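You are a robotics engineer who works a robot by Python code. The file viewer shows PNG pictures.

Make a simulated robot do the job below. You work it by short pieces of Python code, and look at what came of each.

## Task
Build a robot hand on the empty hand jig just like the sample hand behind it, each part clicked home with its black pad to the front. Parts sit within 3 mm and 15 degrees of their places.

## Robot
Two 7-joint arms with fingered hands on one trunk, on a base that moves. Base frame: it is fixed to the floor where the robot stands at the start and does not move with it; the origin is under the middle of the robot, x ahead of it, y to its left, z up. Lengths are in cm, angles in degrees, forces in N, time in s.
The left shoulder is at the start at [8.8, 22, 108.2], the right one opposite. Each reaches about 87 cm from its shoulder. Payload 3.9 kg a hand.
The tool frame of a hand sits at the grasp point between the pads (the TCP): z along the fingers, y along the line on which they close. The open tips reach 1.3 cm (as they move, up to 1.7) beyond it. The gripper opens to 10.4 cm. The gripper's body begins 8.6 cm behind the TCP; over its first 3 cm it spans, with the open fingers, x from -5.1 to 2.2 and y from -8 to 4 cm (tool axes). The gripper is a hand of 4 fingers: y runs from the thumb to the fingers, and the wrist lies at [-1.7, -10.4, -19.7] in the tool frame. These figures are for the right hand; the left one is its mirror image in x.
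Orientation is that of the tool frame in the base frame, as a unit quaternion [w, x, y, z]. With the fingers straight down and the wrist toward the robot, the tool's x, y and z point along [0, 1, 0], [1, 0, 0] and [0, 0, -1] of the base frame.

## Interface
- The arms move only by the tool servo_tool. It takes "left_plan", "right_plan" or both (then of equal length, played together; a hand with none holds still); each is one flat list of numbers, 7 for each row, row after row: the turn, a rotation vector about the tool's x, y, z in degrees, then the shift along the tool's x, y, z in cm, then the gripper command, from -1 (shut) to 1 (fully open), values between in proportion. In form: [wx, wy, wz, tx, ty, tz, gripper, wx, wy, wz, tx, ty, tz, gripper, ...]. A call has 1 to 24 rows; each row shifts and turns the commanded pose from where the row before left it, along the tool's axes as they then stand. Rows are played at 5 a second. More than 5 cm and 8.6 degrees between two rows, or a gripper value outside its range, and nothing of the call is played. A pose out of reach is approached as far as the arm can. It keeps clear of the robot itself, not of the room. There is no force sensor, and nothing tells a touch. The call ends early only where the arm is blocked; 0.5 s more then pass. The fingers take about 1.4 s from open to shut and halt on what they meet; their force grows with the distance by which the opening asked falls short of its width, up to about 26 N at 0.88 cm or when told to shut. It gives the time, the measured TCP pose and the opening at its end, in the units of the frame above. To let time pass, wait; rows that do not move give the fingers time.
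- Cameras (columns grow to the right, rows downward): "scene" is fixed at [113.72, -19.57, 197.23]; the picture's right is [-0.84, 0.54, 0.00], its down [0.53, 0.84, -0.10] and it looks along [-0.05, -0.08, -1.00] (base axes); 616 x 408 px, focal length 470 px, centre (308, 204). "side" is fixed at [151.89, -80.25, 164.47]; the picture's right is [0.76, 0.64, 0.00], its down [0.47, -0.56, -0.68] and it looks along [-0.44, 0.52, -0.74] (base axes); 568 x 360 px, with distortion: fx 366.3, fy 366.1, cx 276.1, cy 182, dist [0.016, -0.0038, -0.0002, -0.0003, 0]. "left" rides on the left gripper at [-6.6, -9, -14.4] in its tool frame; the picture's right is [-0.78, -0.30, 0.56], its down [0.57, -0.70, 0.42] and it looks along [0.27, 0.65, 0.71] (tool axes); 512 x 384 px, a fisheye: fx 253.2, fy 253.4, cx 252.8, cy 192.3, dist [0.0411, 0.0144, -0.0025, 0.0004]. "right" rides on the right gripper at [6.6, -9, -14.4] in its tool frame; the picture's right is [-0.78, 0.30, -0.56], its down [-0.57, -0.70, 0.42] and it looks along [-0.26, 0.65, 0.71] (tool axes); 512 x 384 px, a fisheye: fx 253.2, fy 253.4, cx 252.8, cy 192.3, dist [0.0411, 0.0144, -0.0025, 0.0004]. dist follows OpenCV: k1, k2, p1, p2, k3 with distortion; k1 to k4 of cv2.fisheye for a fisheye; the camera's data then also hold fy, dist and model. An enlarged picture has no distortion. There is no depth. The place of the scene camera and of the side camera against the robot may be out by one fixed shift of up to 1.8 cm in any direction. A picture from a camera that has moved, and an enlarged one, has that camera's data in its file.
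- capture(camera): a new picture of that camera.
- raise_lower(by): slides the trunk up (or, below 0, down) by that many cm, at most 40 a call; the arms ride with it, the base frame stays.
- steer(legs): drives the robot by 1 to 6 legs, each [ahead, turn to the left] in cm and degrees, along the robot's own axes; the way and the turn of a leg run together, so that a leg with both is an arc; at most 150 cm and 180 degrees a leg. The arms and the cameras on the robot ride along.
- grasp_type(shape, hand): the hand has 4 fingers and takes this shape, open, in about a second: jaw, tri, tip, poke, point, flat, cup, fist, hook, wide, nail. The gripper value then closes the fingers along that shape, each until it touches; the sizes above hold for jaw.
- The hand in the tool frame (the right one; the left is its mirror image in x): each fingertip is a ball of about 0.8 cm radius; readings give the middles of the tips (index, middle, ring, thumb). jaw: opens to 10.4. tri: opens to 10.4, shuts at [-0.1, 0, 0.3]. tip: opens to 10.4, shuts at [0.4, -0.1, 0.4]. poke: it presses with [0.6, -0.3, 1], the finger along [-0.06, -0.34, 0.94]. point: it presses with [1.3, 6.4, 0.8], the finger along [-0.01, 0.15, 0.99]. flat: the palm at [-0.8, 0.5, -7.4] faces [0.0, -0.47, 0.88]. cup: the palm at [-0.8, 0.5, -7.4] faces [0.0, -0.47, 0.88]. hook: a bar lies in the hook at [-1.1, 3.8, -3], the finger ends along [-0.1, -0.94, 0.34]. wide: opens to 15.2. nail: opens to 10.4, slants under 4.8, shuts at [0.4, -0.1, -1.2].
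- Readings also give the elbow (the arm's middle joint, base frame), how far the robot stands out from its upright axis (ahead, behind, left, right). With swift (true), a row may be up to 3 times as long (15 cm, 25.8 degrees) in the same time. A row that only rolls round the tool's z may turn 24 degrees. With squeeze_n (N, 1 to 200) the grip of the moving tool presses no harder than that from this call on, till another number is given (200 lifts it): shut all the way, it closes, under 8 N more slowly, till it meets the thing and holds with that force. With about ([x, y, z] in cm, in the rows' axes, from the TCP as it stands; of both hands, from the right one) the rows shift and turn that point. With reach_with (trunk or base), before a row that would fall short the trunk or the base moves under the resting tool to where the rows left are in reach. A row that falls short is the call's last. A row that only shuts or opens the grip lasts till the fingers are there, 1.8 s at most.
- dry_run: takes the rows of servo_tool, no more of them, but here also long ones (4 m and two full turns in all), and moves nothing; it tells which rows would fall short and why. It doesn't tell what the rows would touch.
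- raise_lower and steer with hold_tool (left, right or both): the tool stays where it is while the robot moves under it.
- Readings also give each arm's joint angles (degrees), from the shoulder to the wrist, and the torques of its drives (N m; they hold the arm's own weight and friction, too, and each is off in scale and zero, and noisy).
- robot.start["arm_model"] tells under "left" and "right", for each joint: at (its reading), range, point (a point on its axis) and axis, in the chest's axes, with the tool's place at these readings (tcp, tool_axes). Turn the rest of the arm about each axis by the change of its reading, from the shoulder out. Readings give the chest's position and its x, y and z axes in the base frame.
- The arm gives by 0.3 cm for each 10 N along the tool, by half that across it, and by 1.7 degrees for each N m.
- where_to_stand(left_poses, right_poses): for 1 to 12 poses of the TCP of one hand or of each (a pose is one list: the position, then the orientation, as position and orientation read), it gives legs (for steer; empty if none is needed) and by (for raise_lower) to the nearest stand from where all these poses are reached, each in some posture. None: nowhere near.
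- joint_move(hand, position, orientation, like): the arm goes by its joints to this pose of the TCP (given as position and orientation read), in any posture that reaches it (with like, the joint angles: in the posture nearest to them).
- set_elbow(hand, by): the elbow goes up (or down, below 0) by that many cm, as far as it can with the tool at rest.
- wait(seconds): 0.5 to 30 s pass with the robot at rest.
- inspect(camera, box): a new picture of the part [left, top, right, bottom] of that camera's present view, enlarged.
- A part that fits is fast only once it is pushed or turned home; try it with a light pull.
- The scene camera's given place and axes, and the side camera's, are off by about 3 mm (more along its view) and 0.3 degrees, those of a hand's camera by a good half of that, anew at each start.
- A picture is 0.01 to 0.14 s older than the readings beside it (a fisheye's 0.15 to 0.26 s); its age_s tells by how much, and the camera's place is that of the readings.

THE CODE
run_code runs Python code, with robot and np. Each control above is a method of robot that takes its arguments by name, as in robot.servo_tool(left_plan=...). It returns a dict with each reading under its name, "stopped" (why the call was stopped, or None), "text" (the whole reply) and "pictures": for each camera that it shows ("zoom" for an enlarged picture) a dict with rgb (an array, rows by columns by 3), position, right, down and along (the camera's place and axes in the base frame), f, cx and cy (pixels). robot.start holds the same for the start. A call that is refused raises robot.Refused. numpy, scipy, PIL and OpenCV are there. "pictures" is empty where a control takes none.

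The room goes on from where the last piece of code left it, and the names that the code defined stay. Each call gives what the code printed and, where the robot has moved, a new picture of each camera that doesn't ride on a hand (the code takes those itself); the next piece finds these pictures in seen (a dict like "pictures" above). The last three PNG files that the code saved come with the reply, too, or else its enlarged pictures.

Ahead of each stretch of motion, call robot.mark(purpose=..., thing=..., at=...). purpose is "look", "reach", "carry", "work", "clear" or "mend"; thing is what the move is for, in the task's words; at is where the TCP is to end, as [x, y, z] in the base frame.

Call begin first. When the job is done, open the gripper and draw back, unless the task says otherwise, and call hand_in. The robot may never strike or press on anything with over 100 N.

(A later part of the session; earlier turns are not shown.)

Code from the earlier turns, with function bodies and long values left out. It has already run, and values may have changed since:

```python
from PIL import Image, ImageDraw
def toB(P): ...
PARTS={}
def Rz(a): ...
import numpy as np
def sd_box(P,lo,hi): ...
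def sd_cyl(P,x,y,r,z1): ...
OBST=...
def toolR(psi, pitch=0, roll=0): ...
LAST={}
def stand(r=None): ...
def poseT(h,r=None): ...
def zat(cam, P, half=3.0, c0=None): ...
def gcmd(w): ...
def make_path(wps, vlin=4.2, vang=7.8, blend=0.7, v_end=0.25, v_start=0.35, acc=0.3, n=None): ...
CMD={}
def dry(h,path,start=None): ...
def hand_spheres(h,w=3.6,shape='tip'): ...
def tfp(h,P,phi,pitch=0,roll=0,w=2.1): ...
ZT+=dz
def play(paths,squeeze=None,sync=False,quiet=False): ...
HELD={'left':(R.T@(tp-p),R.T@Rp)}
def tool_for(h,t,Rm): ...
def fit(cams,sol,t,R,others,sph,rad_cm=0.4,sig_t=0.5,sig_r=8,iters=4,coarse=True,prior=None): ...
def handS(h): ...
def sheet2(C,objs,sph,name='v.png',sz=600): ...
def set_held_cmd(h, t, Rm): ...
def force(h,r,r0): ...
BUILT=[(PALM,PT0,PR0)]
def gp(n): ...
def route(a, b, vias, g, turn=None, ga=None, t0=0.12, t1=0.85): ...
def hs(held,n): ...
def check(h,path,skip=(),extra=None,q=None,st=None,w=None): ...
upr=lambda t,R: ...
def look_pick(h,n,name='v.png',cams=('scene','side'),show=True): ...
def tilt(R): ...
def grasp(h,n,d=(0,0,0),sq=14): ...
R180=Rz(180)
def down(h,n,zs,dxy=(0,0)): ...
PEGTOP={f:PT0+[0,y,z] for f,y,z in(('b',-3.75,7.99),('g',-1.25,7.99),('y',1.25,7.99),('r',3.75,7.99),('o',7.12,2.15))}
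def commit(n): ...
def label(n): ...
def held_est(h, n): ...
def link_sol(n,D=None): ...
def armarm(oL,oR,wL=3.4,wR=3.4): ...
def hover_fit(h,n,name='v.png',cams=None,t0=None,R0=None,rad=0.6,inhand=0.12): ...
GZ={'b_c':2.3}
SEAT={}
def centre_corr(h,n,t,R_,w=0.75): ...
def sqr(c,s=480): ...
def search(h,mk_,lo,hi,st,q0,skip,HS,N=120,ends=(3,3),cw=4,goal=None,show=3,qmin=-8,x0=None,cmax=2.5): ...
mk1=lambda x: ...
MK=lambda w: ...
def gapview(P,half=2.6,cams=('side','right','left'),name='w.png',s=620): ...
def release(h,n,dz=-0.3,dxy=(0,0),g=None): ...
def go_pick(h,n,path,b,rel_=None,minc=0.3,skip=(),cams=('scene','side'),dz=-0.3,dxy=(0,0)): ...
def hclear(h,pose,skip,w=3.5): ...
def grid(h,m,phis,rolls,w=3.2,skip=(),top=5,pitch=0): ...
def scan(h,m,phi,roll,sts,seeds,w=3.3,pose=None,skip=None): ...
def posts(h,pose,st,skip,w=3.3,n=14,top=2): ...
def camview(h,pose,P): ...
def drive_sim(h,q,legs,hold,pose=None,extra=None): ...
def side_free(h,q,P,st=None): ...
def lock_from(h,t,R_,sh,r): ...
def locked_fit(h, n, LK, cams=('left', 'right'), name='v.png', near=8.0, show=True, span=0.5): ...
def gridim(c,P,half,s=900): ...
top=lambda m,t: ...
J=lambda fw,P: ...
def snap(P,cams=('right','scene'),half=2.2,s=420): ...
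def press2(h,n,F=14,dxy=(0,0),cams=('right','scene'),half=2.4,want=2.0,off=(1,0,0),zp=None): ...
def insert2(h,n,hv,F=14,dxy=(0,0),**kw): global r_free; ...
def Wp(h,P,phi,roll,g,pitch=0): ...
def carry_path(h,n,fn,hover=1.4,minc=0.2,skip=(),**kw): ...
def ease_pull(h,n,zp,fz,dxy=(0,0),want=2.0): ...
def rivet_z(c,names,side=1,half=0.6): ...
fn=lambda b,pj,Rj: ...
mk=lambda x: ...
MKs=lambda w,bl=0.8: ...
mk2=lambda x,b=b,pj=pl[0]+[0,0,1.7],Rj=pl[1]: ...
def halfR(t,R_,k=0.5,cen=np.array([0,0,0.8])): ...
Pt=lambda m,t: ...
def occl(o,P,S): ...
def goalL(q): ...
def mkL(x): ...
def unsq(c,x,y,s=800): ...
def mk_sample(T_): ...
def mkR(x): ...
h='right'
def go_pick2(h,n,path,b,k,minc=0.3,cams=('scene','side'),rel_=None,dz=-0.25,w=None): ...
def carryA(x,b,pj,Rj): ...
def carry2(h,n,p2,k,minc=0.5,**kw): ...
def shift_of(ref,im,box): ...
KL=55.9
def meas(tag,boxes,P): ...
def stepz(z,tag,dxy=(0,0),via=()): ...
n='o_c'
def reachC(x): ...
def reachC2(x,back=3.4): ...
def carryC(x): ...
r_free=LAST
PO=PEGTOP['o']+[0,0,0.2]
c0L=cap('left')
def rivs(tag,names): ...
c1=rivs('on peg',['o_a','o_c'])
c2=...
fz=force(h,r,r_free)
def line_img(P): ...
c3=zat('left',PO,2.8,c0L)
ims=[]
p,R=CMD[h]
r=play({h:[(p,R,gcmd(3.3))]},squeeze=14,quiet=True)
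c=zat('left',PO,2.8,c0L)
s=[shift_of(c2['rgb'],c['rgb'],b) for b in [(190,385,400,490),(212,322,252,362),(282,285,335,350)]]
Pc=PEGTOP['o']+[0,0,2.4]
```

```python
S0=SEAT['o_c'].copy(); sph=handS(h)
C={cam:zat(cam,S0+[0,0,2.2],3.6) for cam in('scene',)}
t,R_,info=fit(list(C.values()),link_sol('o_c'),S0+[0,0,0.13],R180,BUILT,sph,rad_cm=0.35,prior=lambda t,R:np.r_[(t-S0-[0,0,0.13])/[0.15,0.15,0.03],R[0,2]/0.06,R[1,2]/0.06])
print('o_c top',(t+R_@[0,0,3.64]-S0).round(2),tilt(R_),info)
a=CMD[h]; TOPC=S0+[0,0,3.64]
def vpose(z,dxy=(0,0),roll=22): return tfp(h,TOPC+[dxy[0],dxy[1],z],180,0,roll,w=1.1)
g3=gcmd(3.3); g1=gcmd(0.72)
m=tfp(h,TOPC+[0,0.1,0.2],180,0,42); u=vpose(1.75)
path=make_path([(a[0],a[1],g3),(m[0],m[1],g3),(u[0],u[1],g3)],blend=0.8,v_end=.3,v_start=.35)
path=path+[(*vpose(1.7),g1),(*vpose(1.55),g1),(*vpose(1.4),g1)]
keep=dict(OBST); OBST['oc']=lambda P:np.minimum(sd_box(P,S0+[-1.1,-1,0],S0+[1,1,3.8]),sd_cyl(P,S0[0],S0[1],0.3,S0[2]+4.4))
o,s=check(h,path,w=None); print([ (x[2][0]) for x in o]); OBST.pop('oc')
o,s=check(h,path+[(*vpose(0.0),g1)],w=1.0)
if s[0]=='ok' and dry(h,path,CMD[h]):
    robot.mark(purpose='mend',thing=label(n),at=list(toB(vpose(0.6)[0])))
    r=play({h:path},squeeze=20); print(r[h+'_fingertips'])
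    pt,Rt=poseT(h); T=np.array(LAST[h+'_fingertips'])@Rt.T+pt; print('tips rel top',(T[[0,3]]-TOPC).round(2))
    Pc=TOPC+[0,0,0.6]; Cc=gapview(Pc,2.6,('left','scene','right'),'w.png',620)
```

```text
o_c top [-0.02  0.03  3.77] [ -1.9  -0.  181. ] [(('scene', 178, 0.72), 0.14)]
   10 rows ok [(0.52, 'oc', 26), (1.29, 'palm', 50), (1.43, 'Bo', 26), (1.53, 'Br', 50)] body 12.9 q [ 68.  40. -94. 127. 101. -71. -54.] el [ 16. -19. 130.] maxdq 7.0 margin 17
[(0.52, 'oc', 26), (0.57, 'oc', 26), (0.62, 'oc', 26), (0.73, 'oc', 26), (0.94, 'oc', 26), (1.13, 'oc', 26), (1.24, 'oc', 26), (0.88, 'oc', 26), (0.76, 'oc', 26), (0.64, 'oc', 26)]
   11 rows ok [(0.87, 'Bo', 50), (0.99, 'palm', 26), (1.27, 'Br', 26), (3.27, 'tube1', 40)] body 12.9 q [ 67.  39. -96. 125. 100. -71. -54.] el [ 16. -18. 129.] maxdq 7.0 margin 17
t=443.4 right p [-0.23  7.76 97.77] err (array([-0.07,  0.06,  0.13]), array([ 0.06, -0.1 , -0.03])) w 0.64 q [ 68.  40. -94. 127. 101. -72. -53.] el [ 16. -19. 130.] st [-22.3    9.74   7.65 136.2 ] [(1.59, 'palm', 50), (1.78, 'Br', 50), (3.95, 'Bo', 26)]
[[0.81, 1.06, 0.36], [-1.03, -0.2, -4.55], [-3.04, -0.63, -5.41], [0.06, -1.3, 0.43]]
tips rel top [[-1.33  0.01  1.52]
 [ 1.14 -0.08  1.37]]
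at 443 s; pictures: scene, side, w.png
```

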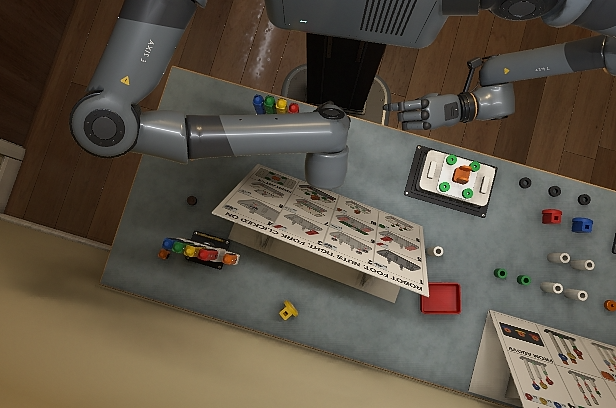

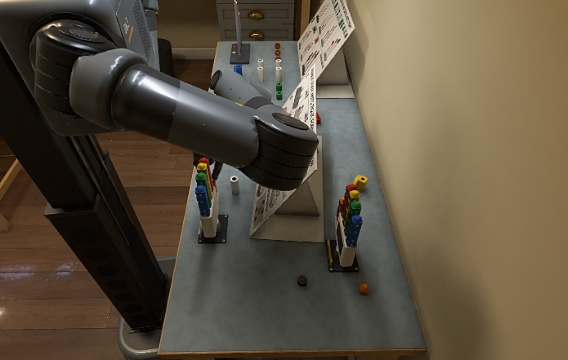

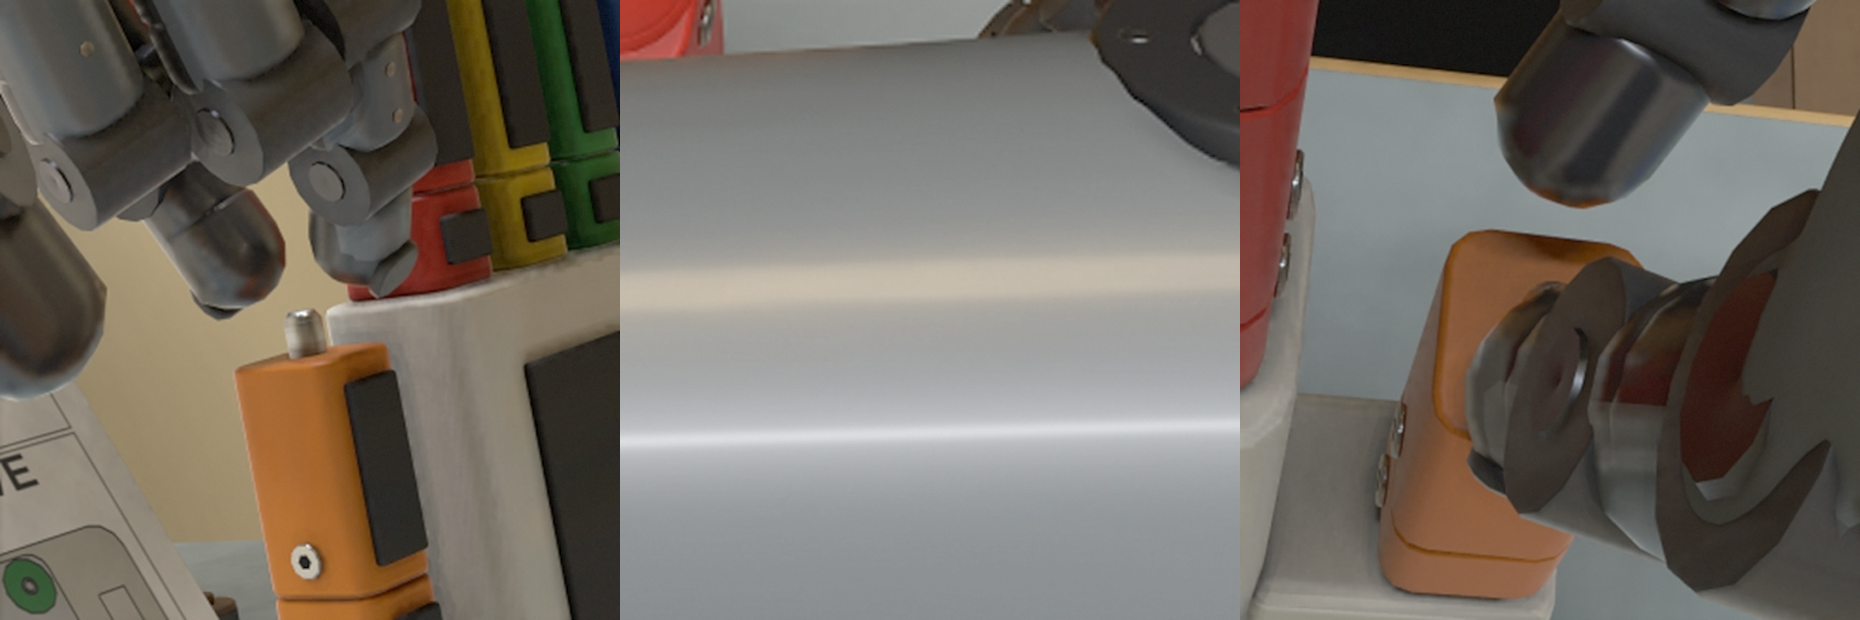

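```python
r_free=LAST; BXo=[(190,385,400,490),(212,322,252,362),(190,235,230,275)]
def vpress(zs,tag):
    r=play({h:[(*vpose(z,(0.08,0.02)),g1) for z in zs]},quiet=True); fz=force(h,r,r_free); pt,Rt=poseT(h); T=np.array(r[h+'_fingertips'])@Rt.T+pt
    print(tag,zs[-1],'F',fz,'lag',(pt-CMD[h][0]).round(2),'tips',(T[[0,3]]-TOPC).round(2).tolist())
    c=zat('left',PO,2.8,c0L); s=[shift_of(c2['rgb'],c['rgb'],b) for b in BXo[:2]]; print('   o_a vs seated',((s[1][0]-s[0][0])*[1,-1]/KL).round(3))
    c_=dict(c,position=c['position']+np.array([0.3,-0.55,0.12])); z=rivet_z(c_,['o_a','o_c'],1,0.55); print('   rivets',z.tolist()); return c,fz
cA,fz=vpress([1.1,0.8,0.5,0.25],'press')
Image.fromarray(np.hstack([sqr(cA,800),sqr(zat('left',TOPC,2.4),800)])).save('w.png')
```

```text
press 0.25 F [-0.5  0.2 -1.7] lag [-0.15  0.18  0.29] tips [[-1.33, 0.14, 0.53], [1.14, 0.06, 0.38]]
   o_a vs seated [-0.1   0.07]
   rivets [[0.052, 0.07], [0.077, 0.118]]
at 445 s; pictures: scene, side, w.png
```

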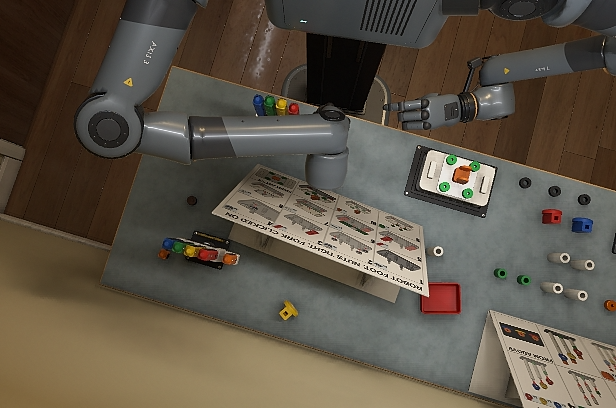

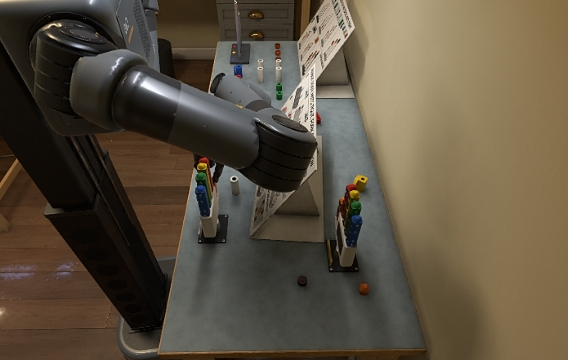

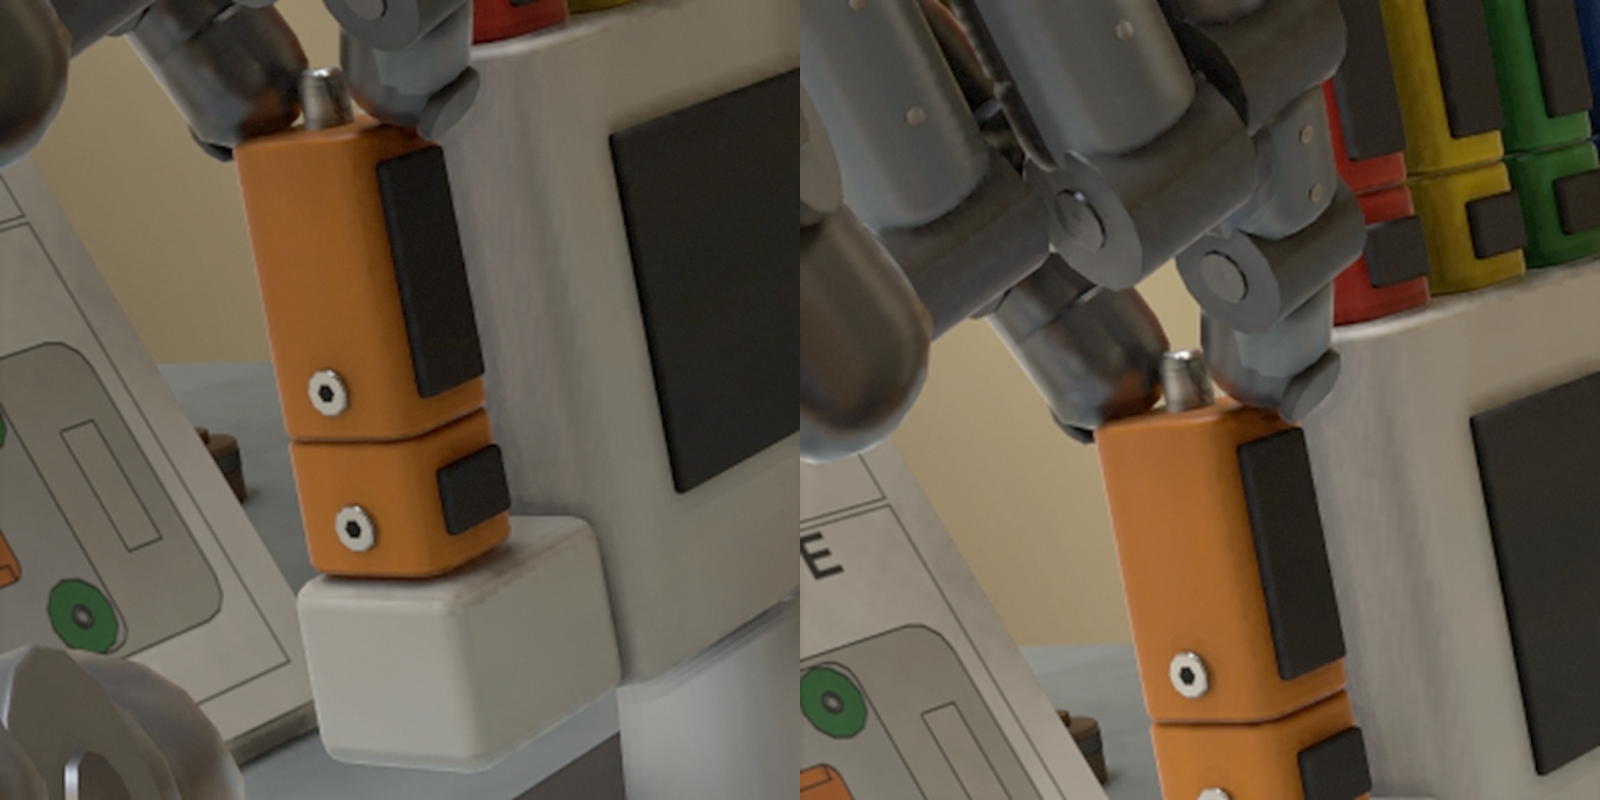

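```python
cB,fz=vpress([0.0,-0.25],'press')
ims=[sqr(cB,800)]; zc=-0.25
if fz[2]>-11:
    zc-=float(min(0.3,(14+fz[2])/28)); cB,fz=vpress([zc],'more'); ims.append(sqr(cB,800))
Image.fromarray(np.hstack(ims)).save('w.png')
```

```text
press -0.25 F [ -0.7   1.3 -12.2] lag [-0.01  0.25  0.55] tips [[-1.19, 0.21, 0.29], [1.32, 0.12, 0.28]]
   o_a vs seated [-0.05 -0.03]
   rivets [[-0.016, -0.033], [0.007, 0.012]]
at 445 s; pictures: scene, side, w.png
```

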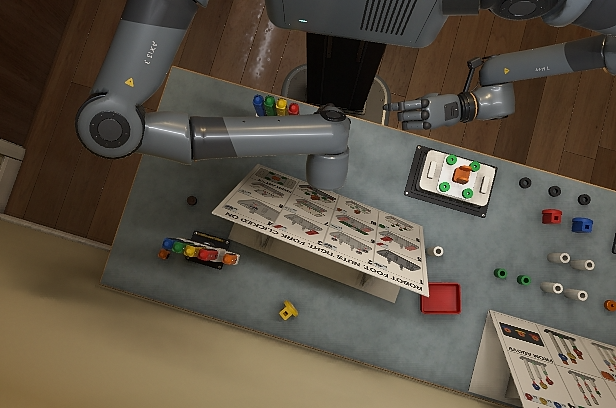

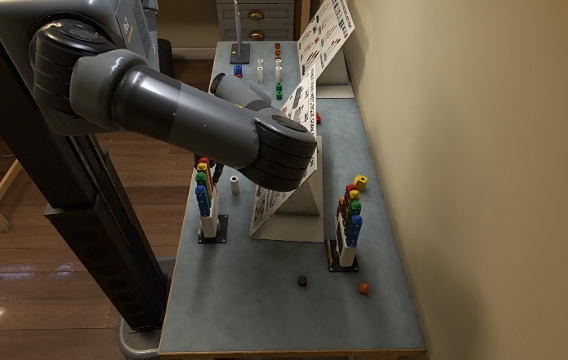

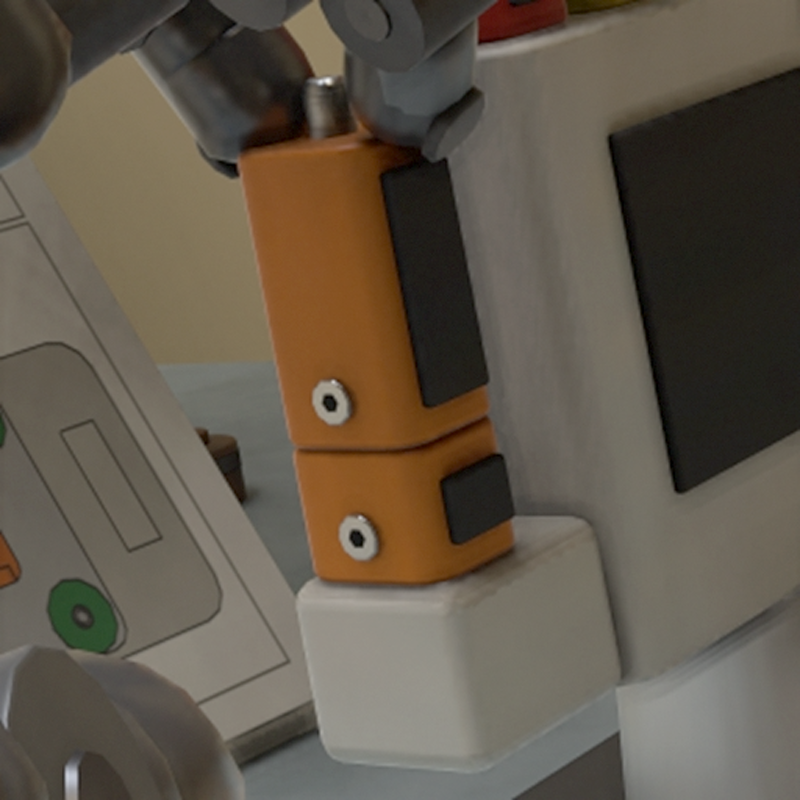

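```python
cB,fz=vpress([-0.4],'more')
commit('o_c'); n='o_b'; GZ['o_b']=1.1; st=stand(); q0=np.array(LAST['right_joint angles']); a0=CMD[h]
bB=tfp(h,gp(n),80,0,13); gB=gcmd(3.4); HS2=hand_spheres(h,3.4)
print(hclear(h,bB,(n,),3.4)[:4])
def reachB(x):
    u1=(a0[0]+[0,0.1,2.2],a0[1]); u2=(a0[0]+[x[0],x[1],x[2]],a0[1])
    m2=(np.array([x[3],x[4],x[5]]),toolR(x[6],x[7],x[8])); m1=(np.array([x[9],x[10],x[11]]),toolR(x[12],x[13],x[14]))
    pre=(bB[0]+[x[15],x[16],x[17]],bB[1])
    W=[(a0[0],a0[1],g1),(*u1,g1),(*u2,g1)]+route(u2,m2,[],gB,turn=x[6]-180,ga=g1)[1:]+route(m2,m1,[],gB,turn=x[12]-x[6])[1:]+route(m1,pre,[],gB,turn=80-x[12])[1:]+[(bB[0]+[0,0,2.4],bB[1],gB),(bB[0],bB[1],gB)]
    return MK(W)
lo=[0,1.5,5, -1,2,110,150,0,15, 16,-26,98,85,-10,0, -2,-4,5]; hi=[3,4,9, 6,11,116,178,22,40, 32,-12,112,130,15,30, 1,0,10]
rR=search(h,reachB,lo,hi,st,q0,(n,'table'),HS2,N=450,ends=(3,4),cmax=3.4,cw=4)
pR=rR[6]; o,s=check(h,pR,skip=(n,'table'))
for i in [0,1,2]+list(range(3,len(o)-4,3))+list(range(len(o)-4,len(o))): print(i,pR[i][0].round(1),round(pR[i][2],2),o[i][1].round(),o[i][2][:3],o[i][4].round())
print('armarm',armarm([LAST['left_joint angles']],[x[1] for x in o]))
```

```text
more -0.4 F [ -1.    2.1 -17.2] lag [-0.06  0.29  0.76] tips [[-1.3, 0.26, 0.31], [1.28, 0.16, 0.34]]
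   o_a vs seated [-0.05 -0.04]
   rivets [[-0.011, -0.029], [0.022, 0.012]]
[(0.22, 'table', 9), (1.51, 'samplebase', 8), (2.6, 'sample', 9), (4.21, 'wall', 34)]
  sc 22.9 [2.0, 4.0, 7.0, 6.0, 10.0, 115.0, 159.0, 18.0, 17.0, 25.0, -26.0, 108.0, 94.0, -7.0, 11.0, -1.0, -4.0, 10.0] dq 10 m 18 c 3.6 25 rows; end [ 47.  56. -71.  53. 133. -56. -75.]
  sc 22.9 [3.0, 4.0, 7.0, 6.0, 8.0, 114.0, 170.0, 13.0, 15.0, 29.0, -25.0, 110.0, 96.0, -10.0, 18.0, 0.0, -4.0, 9.0] dq 9 m 18 c 3.6 25 rows; end [ 48.  56. -72.  53. 134. -56. -75.]
  sc 22.9 [3.0, 4.0, 6.0, 6.0, 10.0, 113.0, 167.0, 17.0, 20.0, 24.0, -24.0, 109.0, 98.0, -10.0, 13.0, -0.0, -4.0, 10.0] dq 10 m 18 c 3.7 25 rows; end [ 48.  56. -73.  53. 134. -56. -75.]
   25 rows ok [(0.08, 'Bo', 26), (1.5, 'samplebase', 25), (1.53, 'palm', 50), (1.92, 'Br', 50)] body 12.4 q [ 47.  56. -71.  53. 133. -56. -75.] el [ 10. -28. 126.] maxdq 10.0 margin 18
0 [ 0.1  8.  97. ] -0.86 [ 67.  39. -94. 125. 101. -72. -54.] [(0.08, 'Bo', 26), (1.53, 'palm', 50), (1.92, 'Br', 50)] [ 16. -18. 129.]
1 [ 0.6  8.7 98.8] -0.86 [ 69.  39. -92. 126. 104. -73. -54.] [(1.52, 'Bo', 26), (2.73, 'Br', 26), (2.9, 'palm', 50)] [ 17. -18. 130.]
2 [  1.6  10.1 101.2] -0.86 [ 71.  39. -89. 125. 108. -75. -54.] [(4.01, 'Bo', 26), (4.11, 'Br', 26), (5.47, 'palm', 26)] [ 17. -17. 131.]
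3 [  2.9  11.  104.5] -0.78 [ 72.  41. -83. 123. 115. -78. -56.] [(5.02, 'Br', 26), (7.52, 'By', 26), (7.59, 'Bo', 26)] [ 17. -18. 132.]
6 [  6.8   8.2 114.2] -0.35 [ 69.  56. -68. 121. 139. -86. -69.] [(8.63, 'Br', 26), (9.32, 'By', 26), (11.16, 'card', 63)] [ 15. -25. 135.]
9 [ 12.4  -2.4 112.4] -0.35 [ 63.  80. -66. 125. 137. -82. -74.] [(7.37, 'card', 47), (9.84, 'cardrib', 50), (10.01, 'By', 26)] [  7. -34. 139.]
12 [ 18.2 -13.3 110.1] -0.35 [ 57.  95. -67. 119. 135. -77. -79.] [(5.18, 'card', 36), (10.58, 'sample', 40), (11.5, 'cardrib', 37)] [  1. -37. 142.]
15 [ 24.  -23.8 107.7] -0.35 [ 54.  99. -70. 105. 132. -72. -78.] [(8.75, 'sample', 37), (13.17, 'wall', 16), (14.32, 'card', 27)] [ -1. -38. 142.]
18 [ 32.1 -23.1 100.1] -0.35 [ 51.  82. -72.  82. 134. -63. -71.] [(4.87, 'sample', 20), (8.06, 'wall', 16), (14.19, 'samplelabel', 26)] [  5. -36. 136.]
21 [ 36.3 -19.   90.8] -0.35 [ 49.  64. -72.  63. 133. -56. -71.] [(2.93, 'sample', 23), (4.44, 'wall', 51), (5.05, 'samplebase', 26)] [  9. -31. 129.]
22 [ 36.5 -18.2  88.6] -0.35 [ 48.  60. -72.  58. 133. -56. -72.] [(2.71, 'sample', 25), (2.86, 'samplebase', 26), (4.29, 'wall', 51)] [  9. -30. 128.]
23 [ 36.5 -17.9  87.1] -0.35 [ 47.  57. -72.  54. 133. -56. -74.] [(1.83, 'samplebase', 26), (2.63, 'sample', 26), (4.18, 'wall', 15)] [ 10. -29. 127.]
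24 [ 36.6 -17.8  86.5] -0.35 [ 47.  56. -71.  53. 133. -56. -75.] [(1.5, 'samplebase', 25), (2.59, 'sample', 26), (4.09, 'wall', 15)] [ 10. -28. 126.]
armarm 9.1
at 446 s; pictures: scene, side, 1569_zoom.png
```

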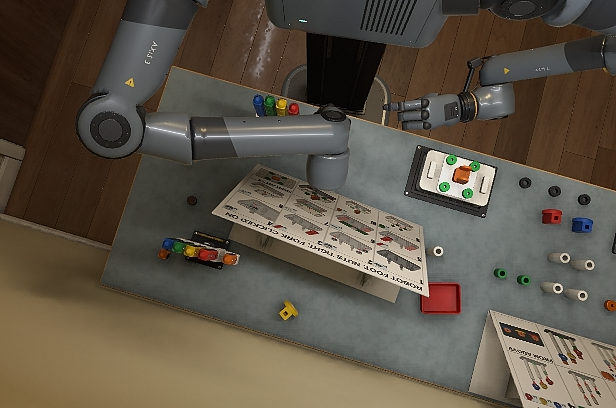

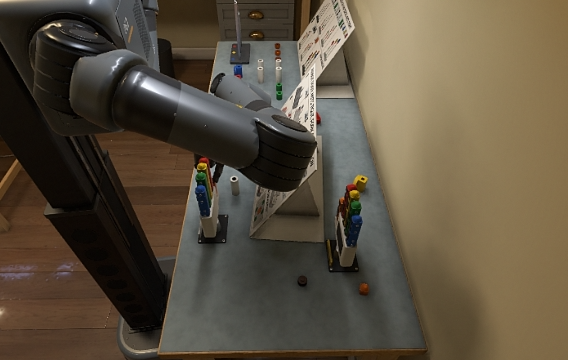

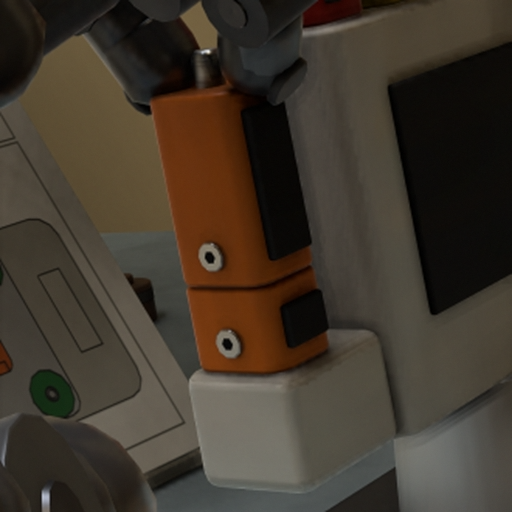

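```python
xR=rR[1].copy(); a_=CMD[h]
pre_rows=[(a_[0]+[0,0,0.7],a_[1],g1),(a_[0]+[0,0,1.6],a_[1],gcmd(1.3))]
a0=(a_[0]+[0,0,1.6],a_[1]); g1_=g1; g1=gcmd(1.6); xR[2]-=1.6
pR=reachB(xR); g1=g1_; pR=pre_rows+pR; print(len(pR))
o,s=check(h,pR[2:],skip=(n,'table'))
if s[0]=='ok' and s[1][0][0]>1.0 and dry(h,pR,CMD[h]):
    robot.mark(purpose='reach',thing=label(n),at=list(toB(bB[0])))
    k=14; r=play({h:pR[:k]},quiet=True); q=np.array(r[h+'_joint angles']); print(q.round(),o[k-3][1].round())
    cF=zat('left',PO,2.8,c0L)
    if np.abs(q-o[k-3][1]).max()<12:
        play({h:pR[k:]}); res_=look_pick(h,n)
    cF=zat('left',PO,2.8,c0L); s_=[shift_of(c2['rgb'],cF['rgb'],b) for b in BXo[:2]]; print('   o_a vs seated',((s_[1][0]-s_[0][0])*[1,-1]/KL).round(3))
    print(rivet_z(dict(cF,position=cF['position']+np.array([0.3,-0.55,0.12])),['o_a','o_c'],1,0.55).tolist())
    Image.fromarray(sqr(cF,800)).save('w.png')
```

```text
27
   25 rows ok [(1.31, 'Bo', 26), (1.5, 'samplebase', 25), (1.98, 'Br', 50), (2.07, 'palm', 50)] body 12.4 q [ 47.  56. -71.  53. 133. -56. -75.] el [ 10. -28. 126.] maxdq 10.0 margin 17
[ 57.  92. -66. 121. 135. -78. -78.] [ 59.  92. -67. 122. 136. -78. -78.]
t=451.8 right p [ 36.42 -17.72  86.61] err (array([-0.14,  0.12,  0.11]), array([ 0.2 ,  0.05, -0.01])) w 3.0 q [ 46.  56. -70.  54. 132. -56. -74.] el [ 10. -28. 126.] st [-22.39   9.6    7.65 136.45] [(-0.01, 'o_b', 50), (0.42, 'table', 26), (1.46, 'samplebase', 25)]
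hand cam: link off map [-0.12 -0.09] yaw 83.2/81.4 [(('right', 229, 0.4), 0.07)] tips in link frame [[2.75, -0.09, 1.05], [-2.14, 0.36, 1.2]]
   o_a vs seated [-0.04  0.01]
[[-0.004, -0.005], [0.015, 0.042]]
at 452 s; pictures: scene, side, v.png, w.png
```

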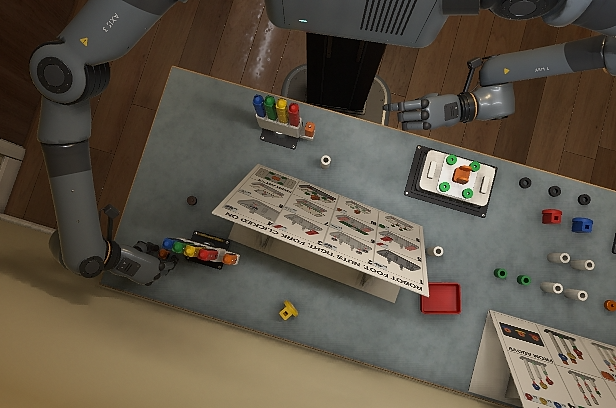

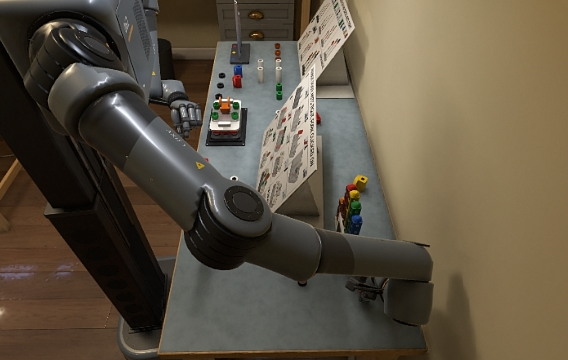

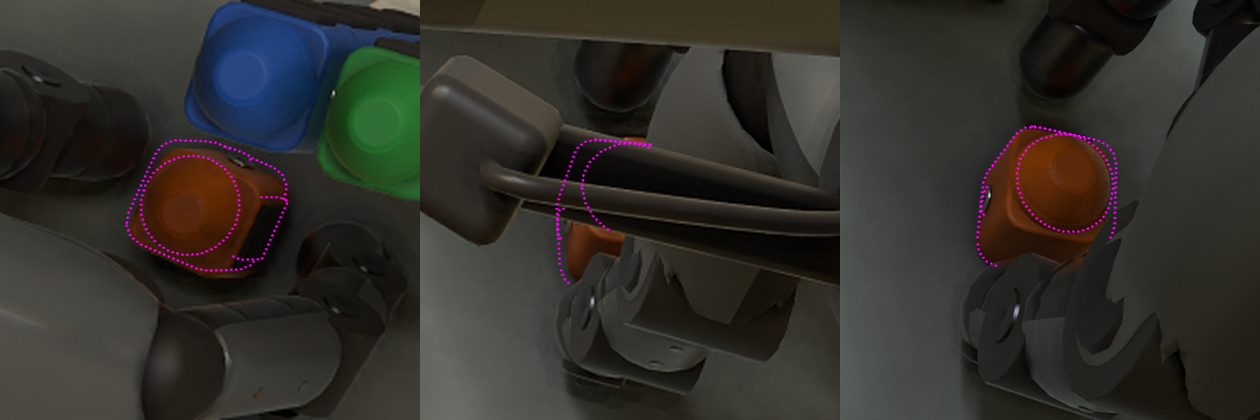

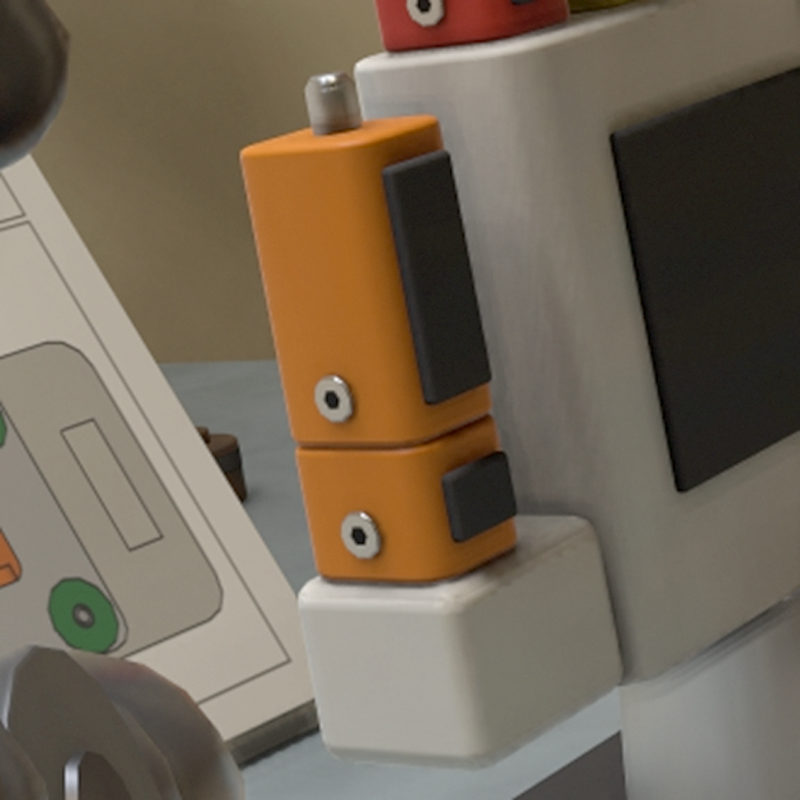

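```python
d=centre_corr(h,n,*res_,w=0.6); print(d); c=grasp(h,n,d,14)
P=PARTS[n]; sph=handS(h); sol=link_sol(n); C={cam:zat(cam,np.r_[P['xy'],ZT+1.2],3.4) for cam in('right','scene')}
t,R_,info=fit([C['right']],sol,np.r_[P['xy'],ZT],Rz(80),[],sph,rad_cm=0.35,prior=upr)
pt,Rt=poseT(h); T=np.array(LAST[h+'_fingertips'])[[0,3]]@Rt.T+pt
print('upright fit',t,tilt(R_),info,'tips in link',((T-t)@R_).round(2).tolist())
sheet2(C,[[(sol,t,R_)]],sph,'v.png',sz=600)
```

```text
[ 0.   -0.13  0.  ]
closed w 1.66 tips [[0.72, 1.47, 0.44], [-0.23, -1.69, 0.32]] link [ 36.12 -17.96  85.21] [-1.  -1.7 87.3] [(('right', 148, 0.68), 0.1)] tips in link frame [[1.89, -0.12, 0.99], [-1.41, 0.06, 1.05]]
upright fit [ 36.1  -18.01  85.21] [-0.  -0.  88.4] [(('right', 154, 0.66), 0.1)] tips in link [[1.9, -0.16, 1.04], [-1.39, 0.09, 1.0]]
at 453 s; pictures: scene, side, v.png
```

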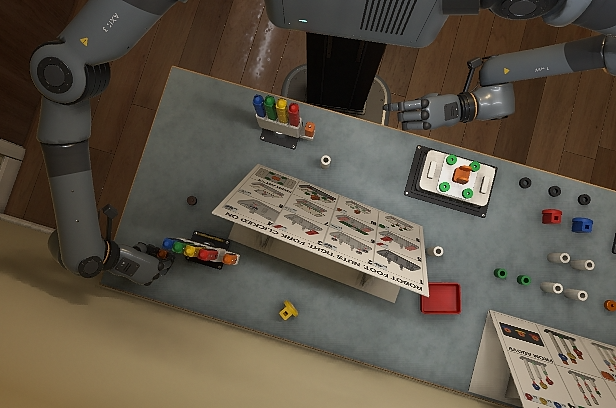

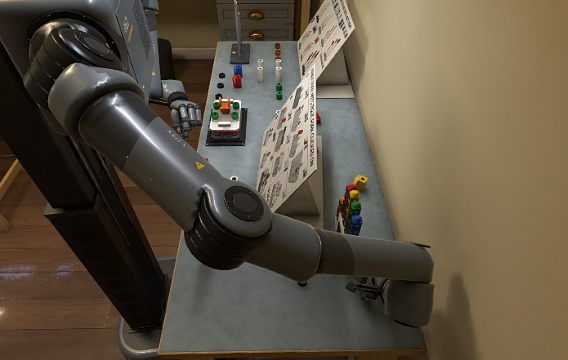

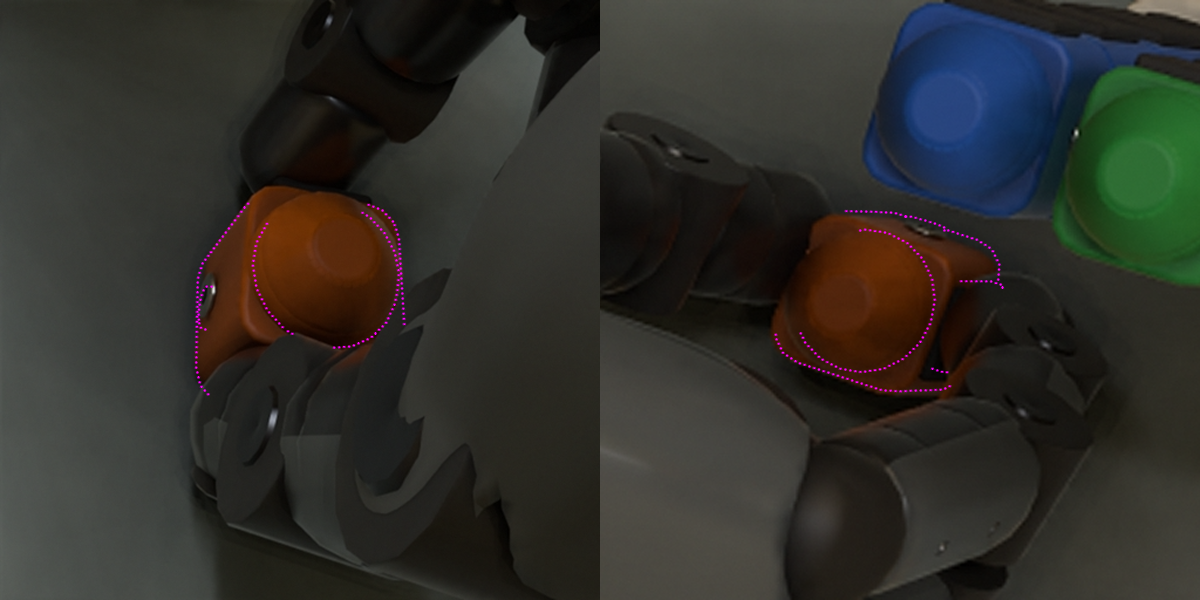

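```python
t2=t+R_@np.array([0.17,-0.03,-0.1]); HELD[h]=(Rt.T@(t2-pt),Rt.T@Rz(84)); HELD[h]=held_est(h,n); hd=HELD[h]
PEGTOP['o']=np.array([-0.17,7.23,96.13+0.04]); SEAT['o_b']=PEGTOP['o'].copy()
HSc=np.vstack([hand_spheres(h,2.1),hs(hd,n)]); Rj=R180@hd[1].T; pj=PEGTOP['o']+[0,0.1,1.6]-Rj@hd[0]; st=stand(); qA=np.array(LAST['right_joint angles']); b0=CMD[h]
def carryB(x):
    u1=(b0[0]+[0,-0.5,2.0],b0[1]); u2=(b0[0]+[x[15],x[16],x[17]],b0[1])
    m1=(np.array([x[0],x[1],x[2]]),toolR(x[3],x[4],x[5])); m2=(np.array([x[6],x[7],x[8]]),toolR(x[9],x[10],x[11])); pre=(pj+[x[12],x[13],x[14]],Rj)
    W=[(*b0,-1),(*u1,-1),(*u2,-1)]+route(u2,m1,[],-1,turn=x[3]-80)[1:]+route(m1,m2,[],-1,turn=x[9]-x[3])[1:]+route(m2,pre,[],-1,turn=180-x[9])[1:]+[(pj+[0,0.6,1.2],Rj,-1),(pj,Rj,-1)]
    return MK(W)
rC=search(h,carryB,[16,-28,100,85,-12,0, 0,4,110,150,0,10, 0,2,4, -2,-5,5],[32,-12,113,130,15,30, 8,12,118,178,22,40, 3,4,9, 1,-1,11],st,qA,('table',),HSc,N=380,ends=(4,4),cmax=3.6,cw=4,x0=[25,-26,108,94,-7,11,6,10,115,159,18,17,2,3.5,6,-1,-4,10])
pC=rC[6]; o2,s2=check(h,pC,skip=('table',),extra=hs(hd,n),w=2.1)
for i in [0,1,2,3,4]+list(range(6,len(o2),3))+[len(o2)-1]: print(i,pC[i][0].round(1),o2[i][1].round(),o2[i][2][:2],o2[i][4].round())
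aa=armarm([LAST['left_joint angles']],[x[1] for x in o2]); print('armarm',aa)
if rC[4]>2.5 and rC[3]>8 and len(pC)<=48 and aa>3: hv=carry2(h,n,pC,(len(pC)+1)//2,inhand=0.25)
```

```text
sc 18.0 [23.0, -25.0, 105.0, 103.0, -1.0, 20.0, 5.0, 10.0, 111.0, 156.0, 11.0, 16.0, 2.0, 4.0, 5.0, -0.0, -2.0, 6.0] dq 9 m 12 c 3.9 23 rows; end [ 63.  46. -89. 132.  99. -72. -62.]
  sc 18.0 [19.0, -22.0, 100.0, 102.0, 6.0, 21.0, 4.0, 7.0, 114.0, 166.0, 10.0, 15.0, 2.0, 4.0, 6.0, -1.0, -2.0, 5.0] dq 9 m 12 c 3.8 23 rows; end [ 61.  46. -87. 132.  98. -74. -62.]
  sc 18.0 [19.0, -25.0, 103.0, 102.0, -1.0, 22.0, 8.0, 10.0, 111.0, 161.0, 5.0, 16.0, 2.0, 4.0, 6.0, 1.0, -3.0, 5.0] dq 8 m 12 c 3.9 23 rows; end [ 61.  46. -87. 132.  98. -74. -62.]
   23 rows ok [(0.9, 'Bo', 71), (1.34, 'Br', 71), (1.83, 'palm', 71), (2.62, 'sample', 20)] body 11.2 q [ 63.  46. -89. 132.  99. -72. -62.] el [ 15. -22. 129.] maxdq 9.0 margin 12
0 [ 36.5 -18.3  87.7] [ 47.  57. -71.  55. 132. -56. -74.] [(2.79, 'sample', 23), (2.89, 'samplebase', 25)] [ 10. -29. 127.]
1 [ 36.3 -18.9  89.7] [ 48.  61. -71.  60. 132. -56. -72.] [(2.96, 'sample', 23), (4.45, 'wall', 51)] [  9. -30. 129.]
2 [ 35.4 -19.7  92.3] [ 48.  66. -71.  66. 133. -58. -71.] [(2.73, 'sample', 20), (5.22, 'wall', 15)] [  8. -32. 130.]
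3 [ 33.1 -20.7  95.1] [ 49.  72. -71.  72. 133. -63. -73.] [(2.62, 'sample', 20), (6.19, 'wall', 15)] [  7. -33. 132.]
4 [ 30.3 -21.8  97.7] [ 49.  77. -71.  78. 134. -68. -76.] [(3.89, 'sample', 20), (7.33, 'wall', 15)] [  6. -35. 134.]
6 [ 24.7 -23.7 102.9] [ 51.  86. -71.  89. 134. -79. -82.] [(6.43, 'sample', 35), (9.55, 'wall', 16)] [  3. -36. 138.]
9 [ 18.4 -16.  106.3] [ 54.  90. -70. 111. 132. -80. -80.] [(5.76, 'card', 34), (8.83, 'sample', 40)] [  2. -37. 140.]
12 [ 12.7  -5.1 108.4] [ 58.  81. -68. 124. 131. -80. -74.] [(4.7, 'card', 54), (7.42, 'cardrib', 40)] [  6. -35. 138.]
15 [  7.    5.8 110.4] [ 64.  61. -69. 127. 129. -81. -66.] [(5.15, 'Br', 26), (5.62, 'By', 26)] [ 13. -28. 134.]
18 [  2.2  11.  105.3] [ 68.  44. -79. 129. 112. -77. -61.] [(4.84, 'Br', 71), (7.28, 'By', 71)] [ 16. -20. 131.]
21 [-0.2  8.  99.7] [ 63.  46. -88. 132. 100. -73. -62.] [(1.39, 'Bo', 71), (1.66, 'Br', 73)] [ 15. -22. 129.]
22 [-0.3  7.7 99.2] [ 63.  46. -89. 132.  99. -72. -62.] [(0.9, 'Bo', 71), (1.34, 'Br', 71)] [ 15. -22. 129.]
armarm 10.6
   23 rows ok [(0.9, 'Bo', 71), (1.34, 'Br', 71), (1.83, 'palm', 71), (2.62, 'sample', 20)] body 11.2 q [ 63.  46. -89. 132.  99. -72. -62.] el [ 15. -22. 129.] maxdq 9.0 margin 12
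mid q [ 56.  86. -68. 121. 131. -80. -76.] planned [ 56.  85. -69. 121. 131. -80. -76.] w 1.57
t=458.7 right p [-0.43  7.74 99.3 ] err (array([-0.14,  0.07,  0.09]), array([ 0.29, -0.11, -0.32])) w 1.51 q [ 64.  46. -90. 133. 100. -71. -62.] el [ 15. -22. 130.] st [-22.41   9.56   7.65 136.24] [(1.61, 'Br', 50), (1.86, 'Bo', 50), (2.32, 'palm', 50)]
tips [0.72, 1.47, 0.44] [-0.04, -1.63, 0.26]
link - seat [-0.23  0.37  1.97] by cmd [0.  0.1 1.6] cam shift {'left': array([-0.07, -0.04,  0.26]), 'right': array([-0.1 ,  0.22,  0.19])} tilt x,y / yaw [  0.2  -1.  180.6] 
   [('le-l', 124, 0.81, 0.09), ('le-r', 486, 0.91, 0.16), ('ri-l', 94, 0.89, 0.14), ('ri-r', 337, 0.96, 0.26)] tips in link [[1.75, 0.03, 1.05], [-1.44, 0.05, 1.13]]
at 459 s; pictures: scene, side, v.png
```

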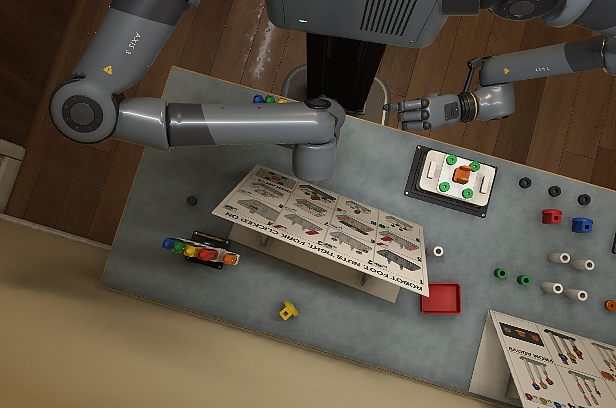

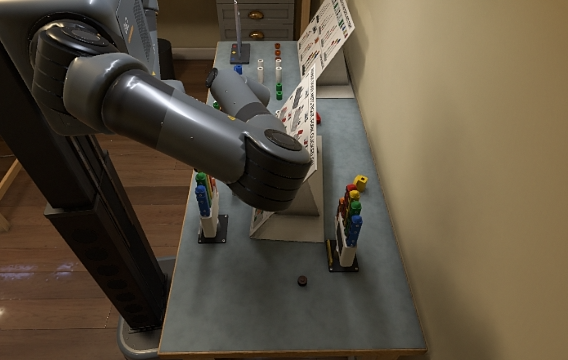

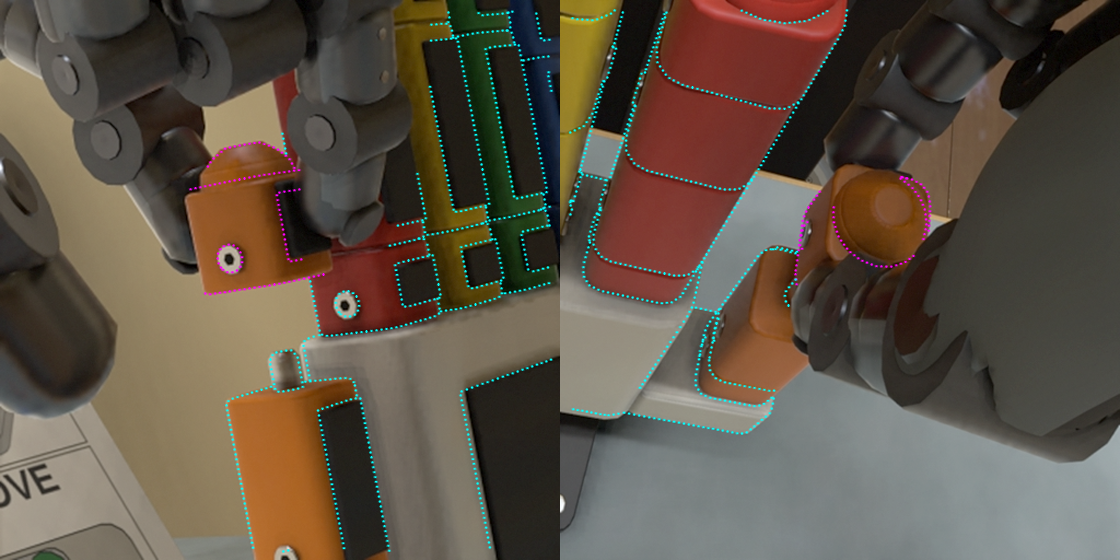

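```python
set_held_cmd(h,*halfR(PEGTOP['o']+np.array([-0.21,0.32,1.97]),hv[1],k=0.6)); robot.mark(purpose='carry',thing=label(n),at=list(toB(tool_for(h,PEGTOP['o'],R180)[0])))
r=down(h,n,[1.55,1.15,0.9]); print((poseT(h)[0]-CMD[h][0]).round(2))
hv=hover_fit(h,n,t0=PEGTOP['o']+[0,0,0.9],R0=R180,rad=0.4,inhand=0.25,cams=('left','right','side','scene'))
Cc=gapview(PEGTOP['o']+[0,0,0.8],2.2,('left','right'),'w.png',800)
```

```text
[0.03 0.13 0.12]
link - seat [ 0.05 -0.04  0.9 ] by cmd [0.  0.  0.9] cam shift {'left': array([-0.04, -0.07,  0.26]), 'right': array([-0.12,  0.16,  0.09])} tilt x,y / yaw [ -0.8   0.4 182.3] 
   [('le-l', 98, 0.88, 0.14), ('le-r', 525, 0.94, 0.19), ('ri-l', 114, 0.87, 0.23), ('ri-r', 339, 0.95, 0.21)] tips in link [[1.66, -0.09, 0.99], [-1.53, 0.01, 1.02]]
at 460 s; pictures: scene, side, v.png, w.png
```

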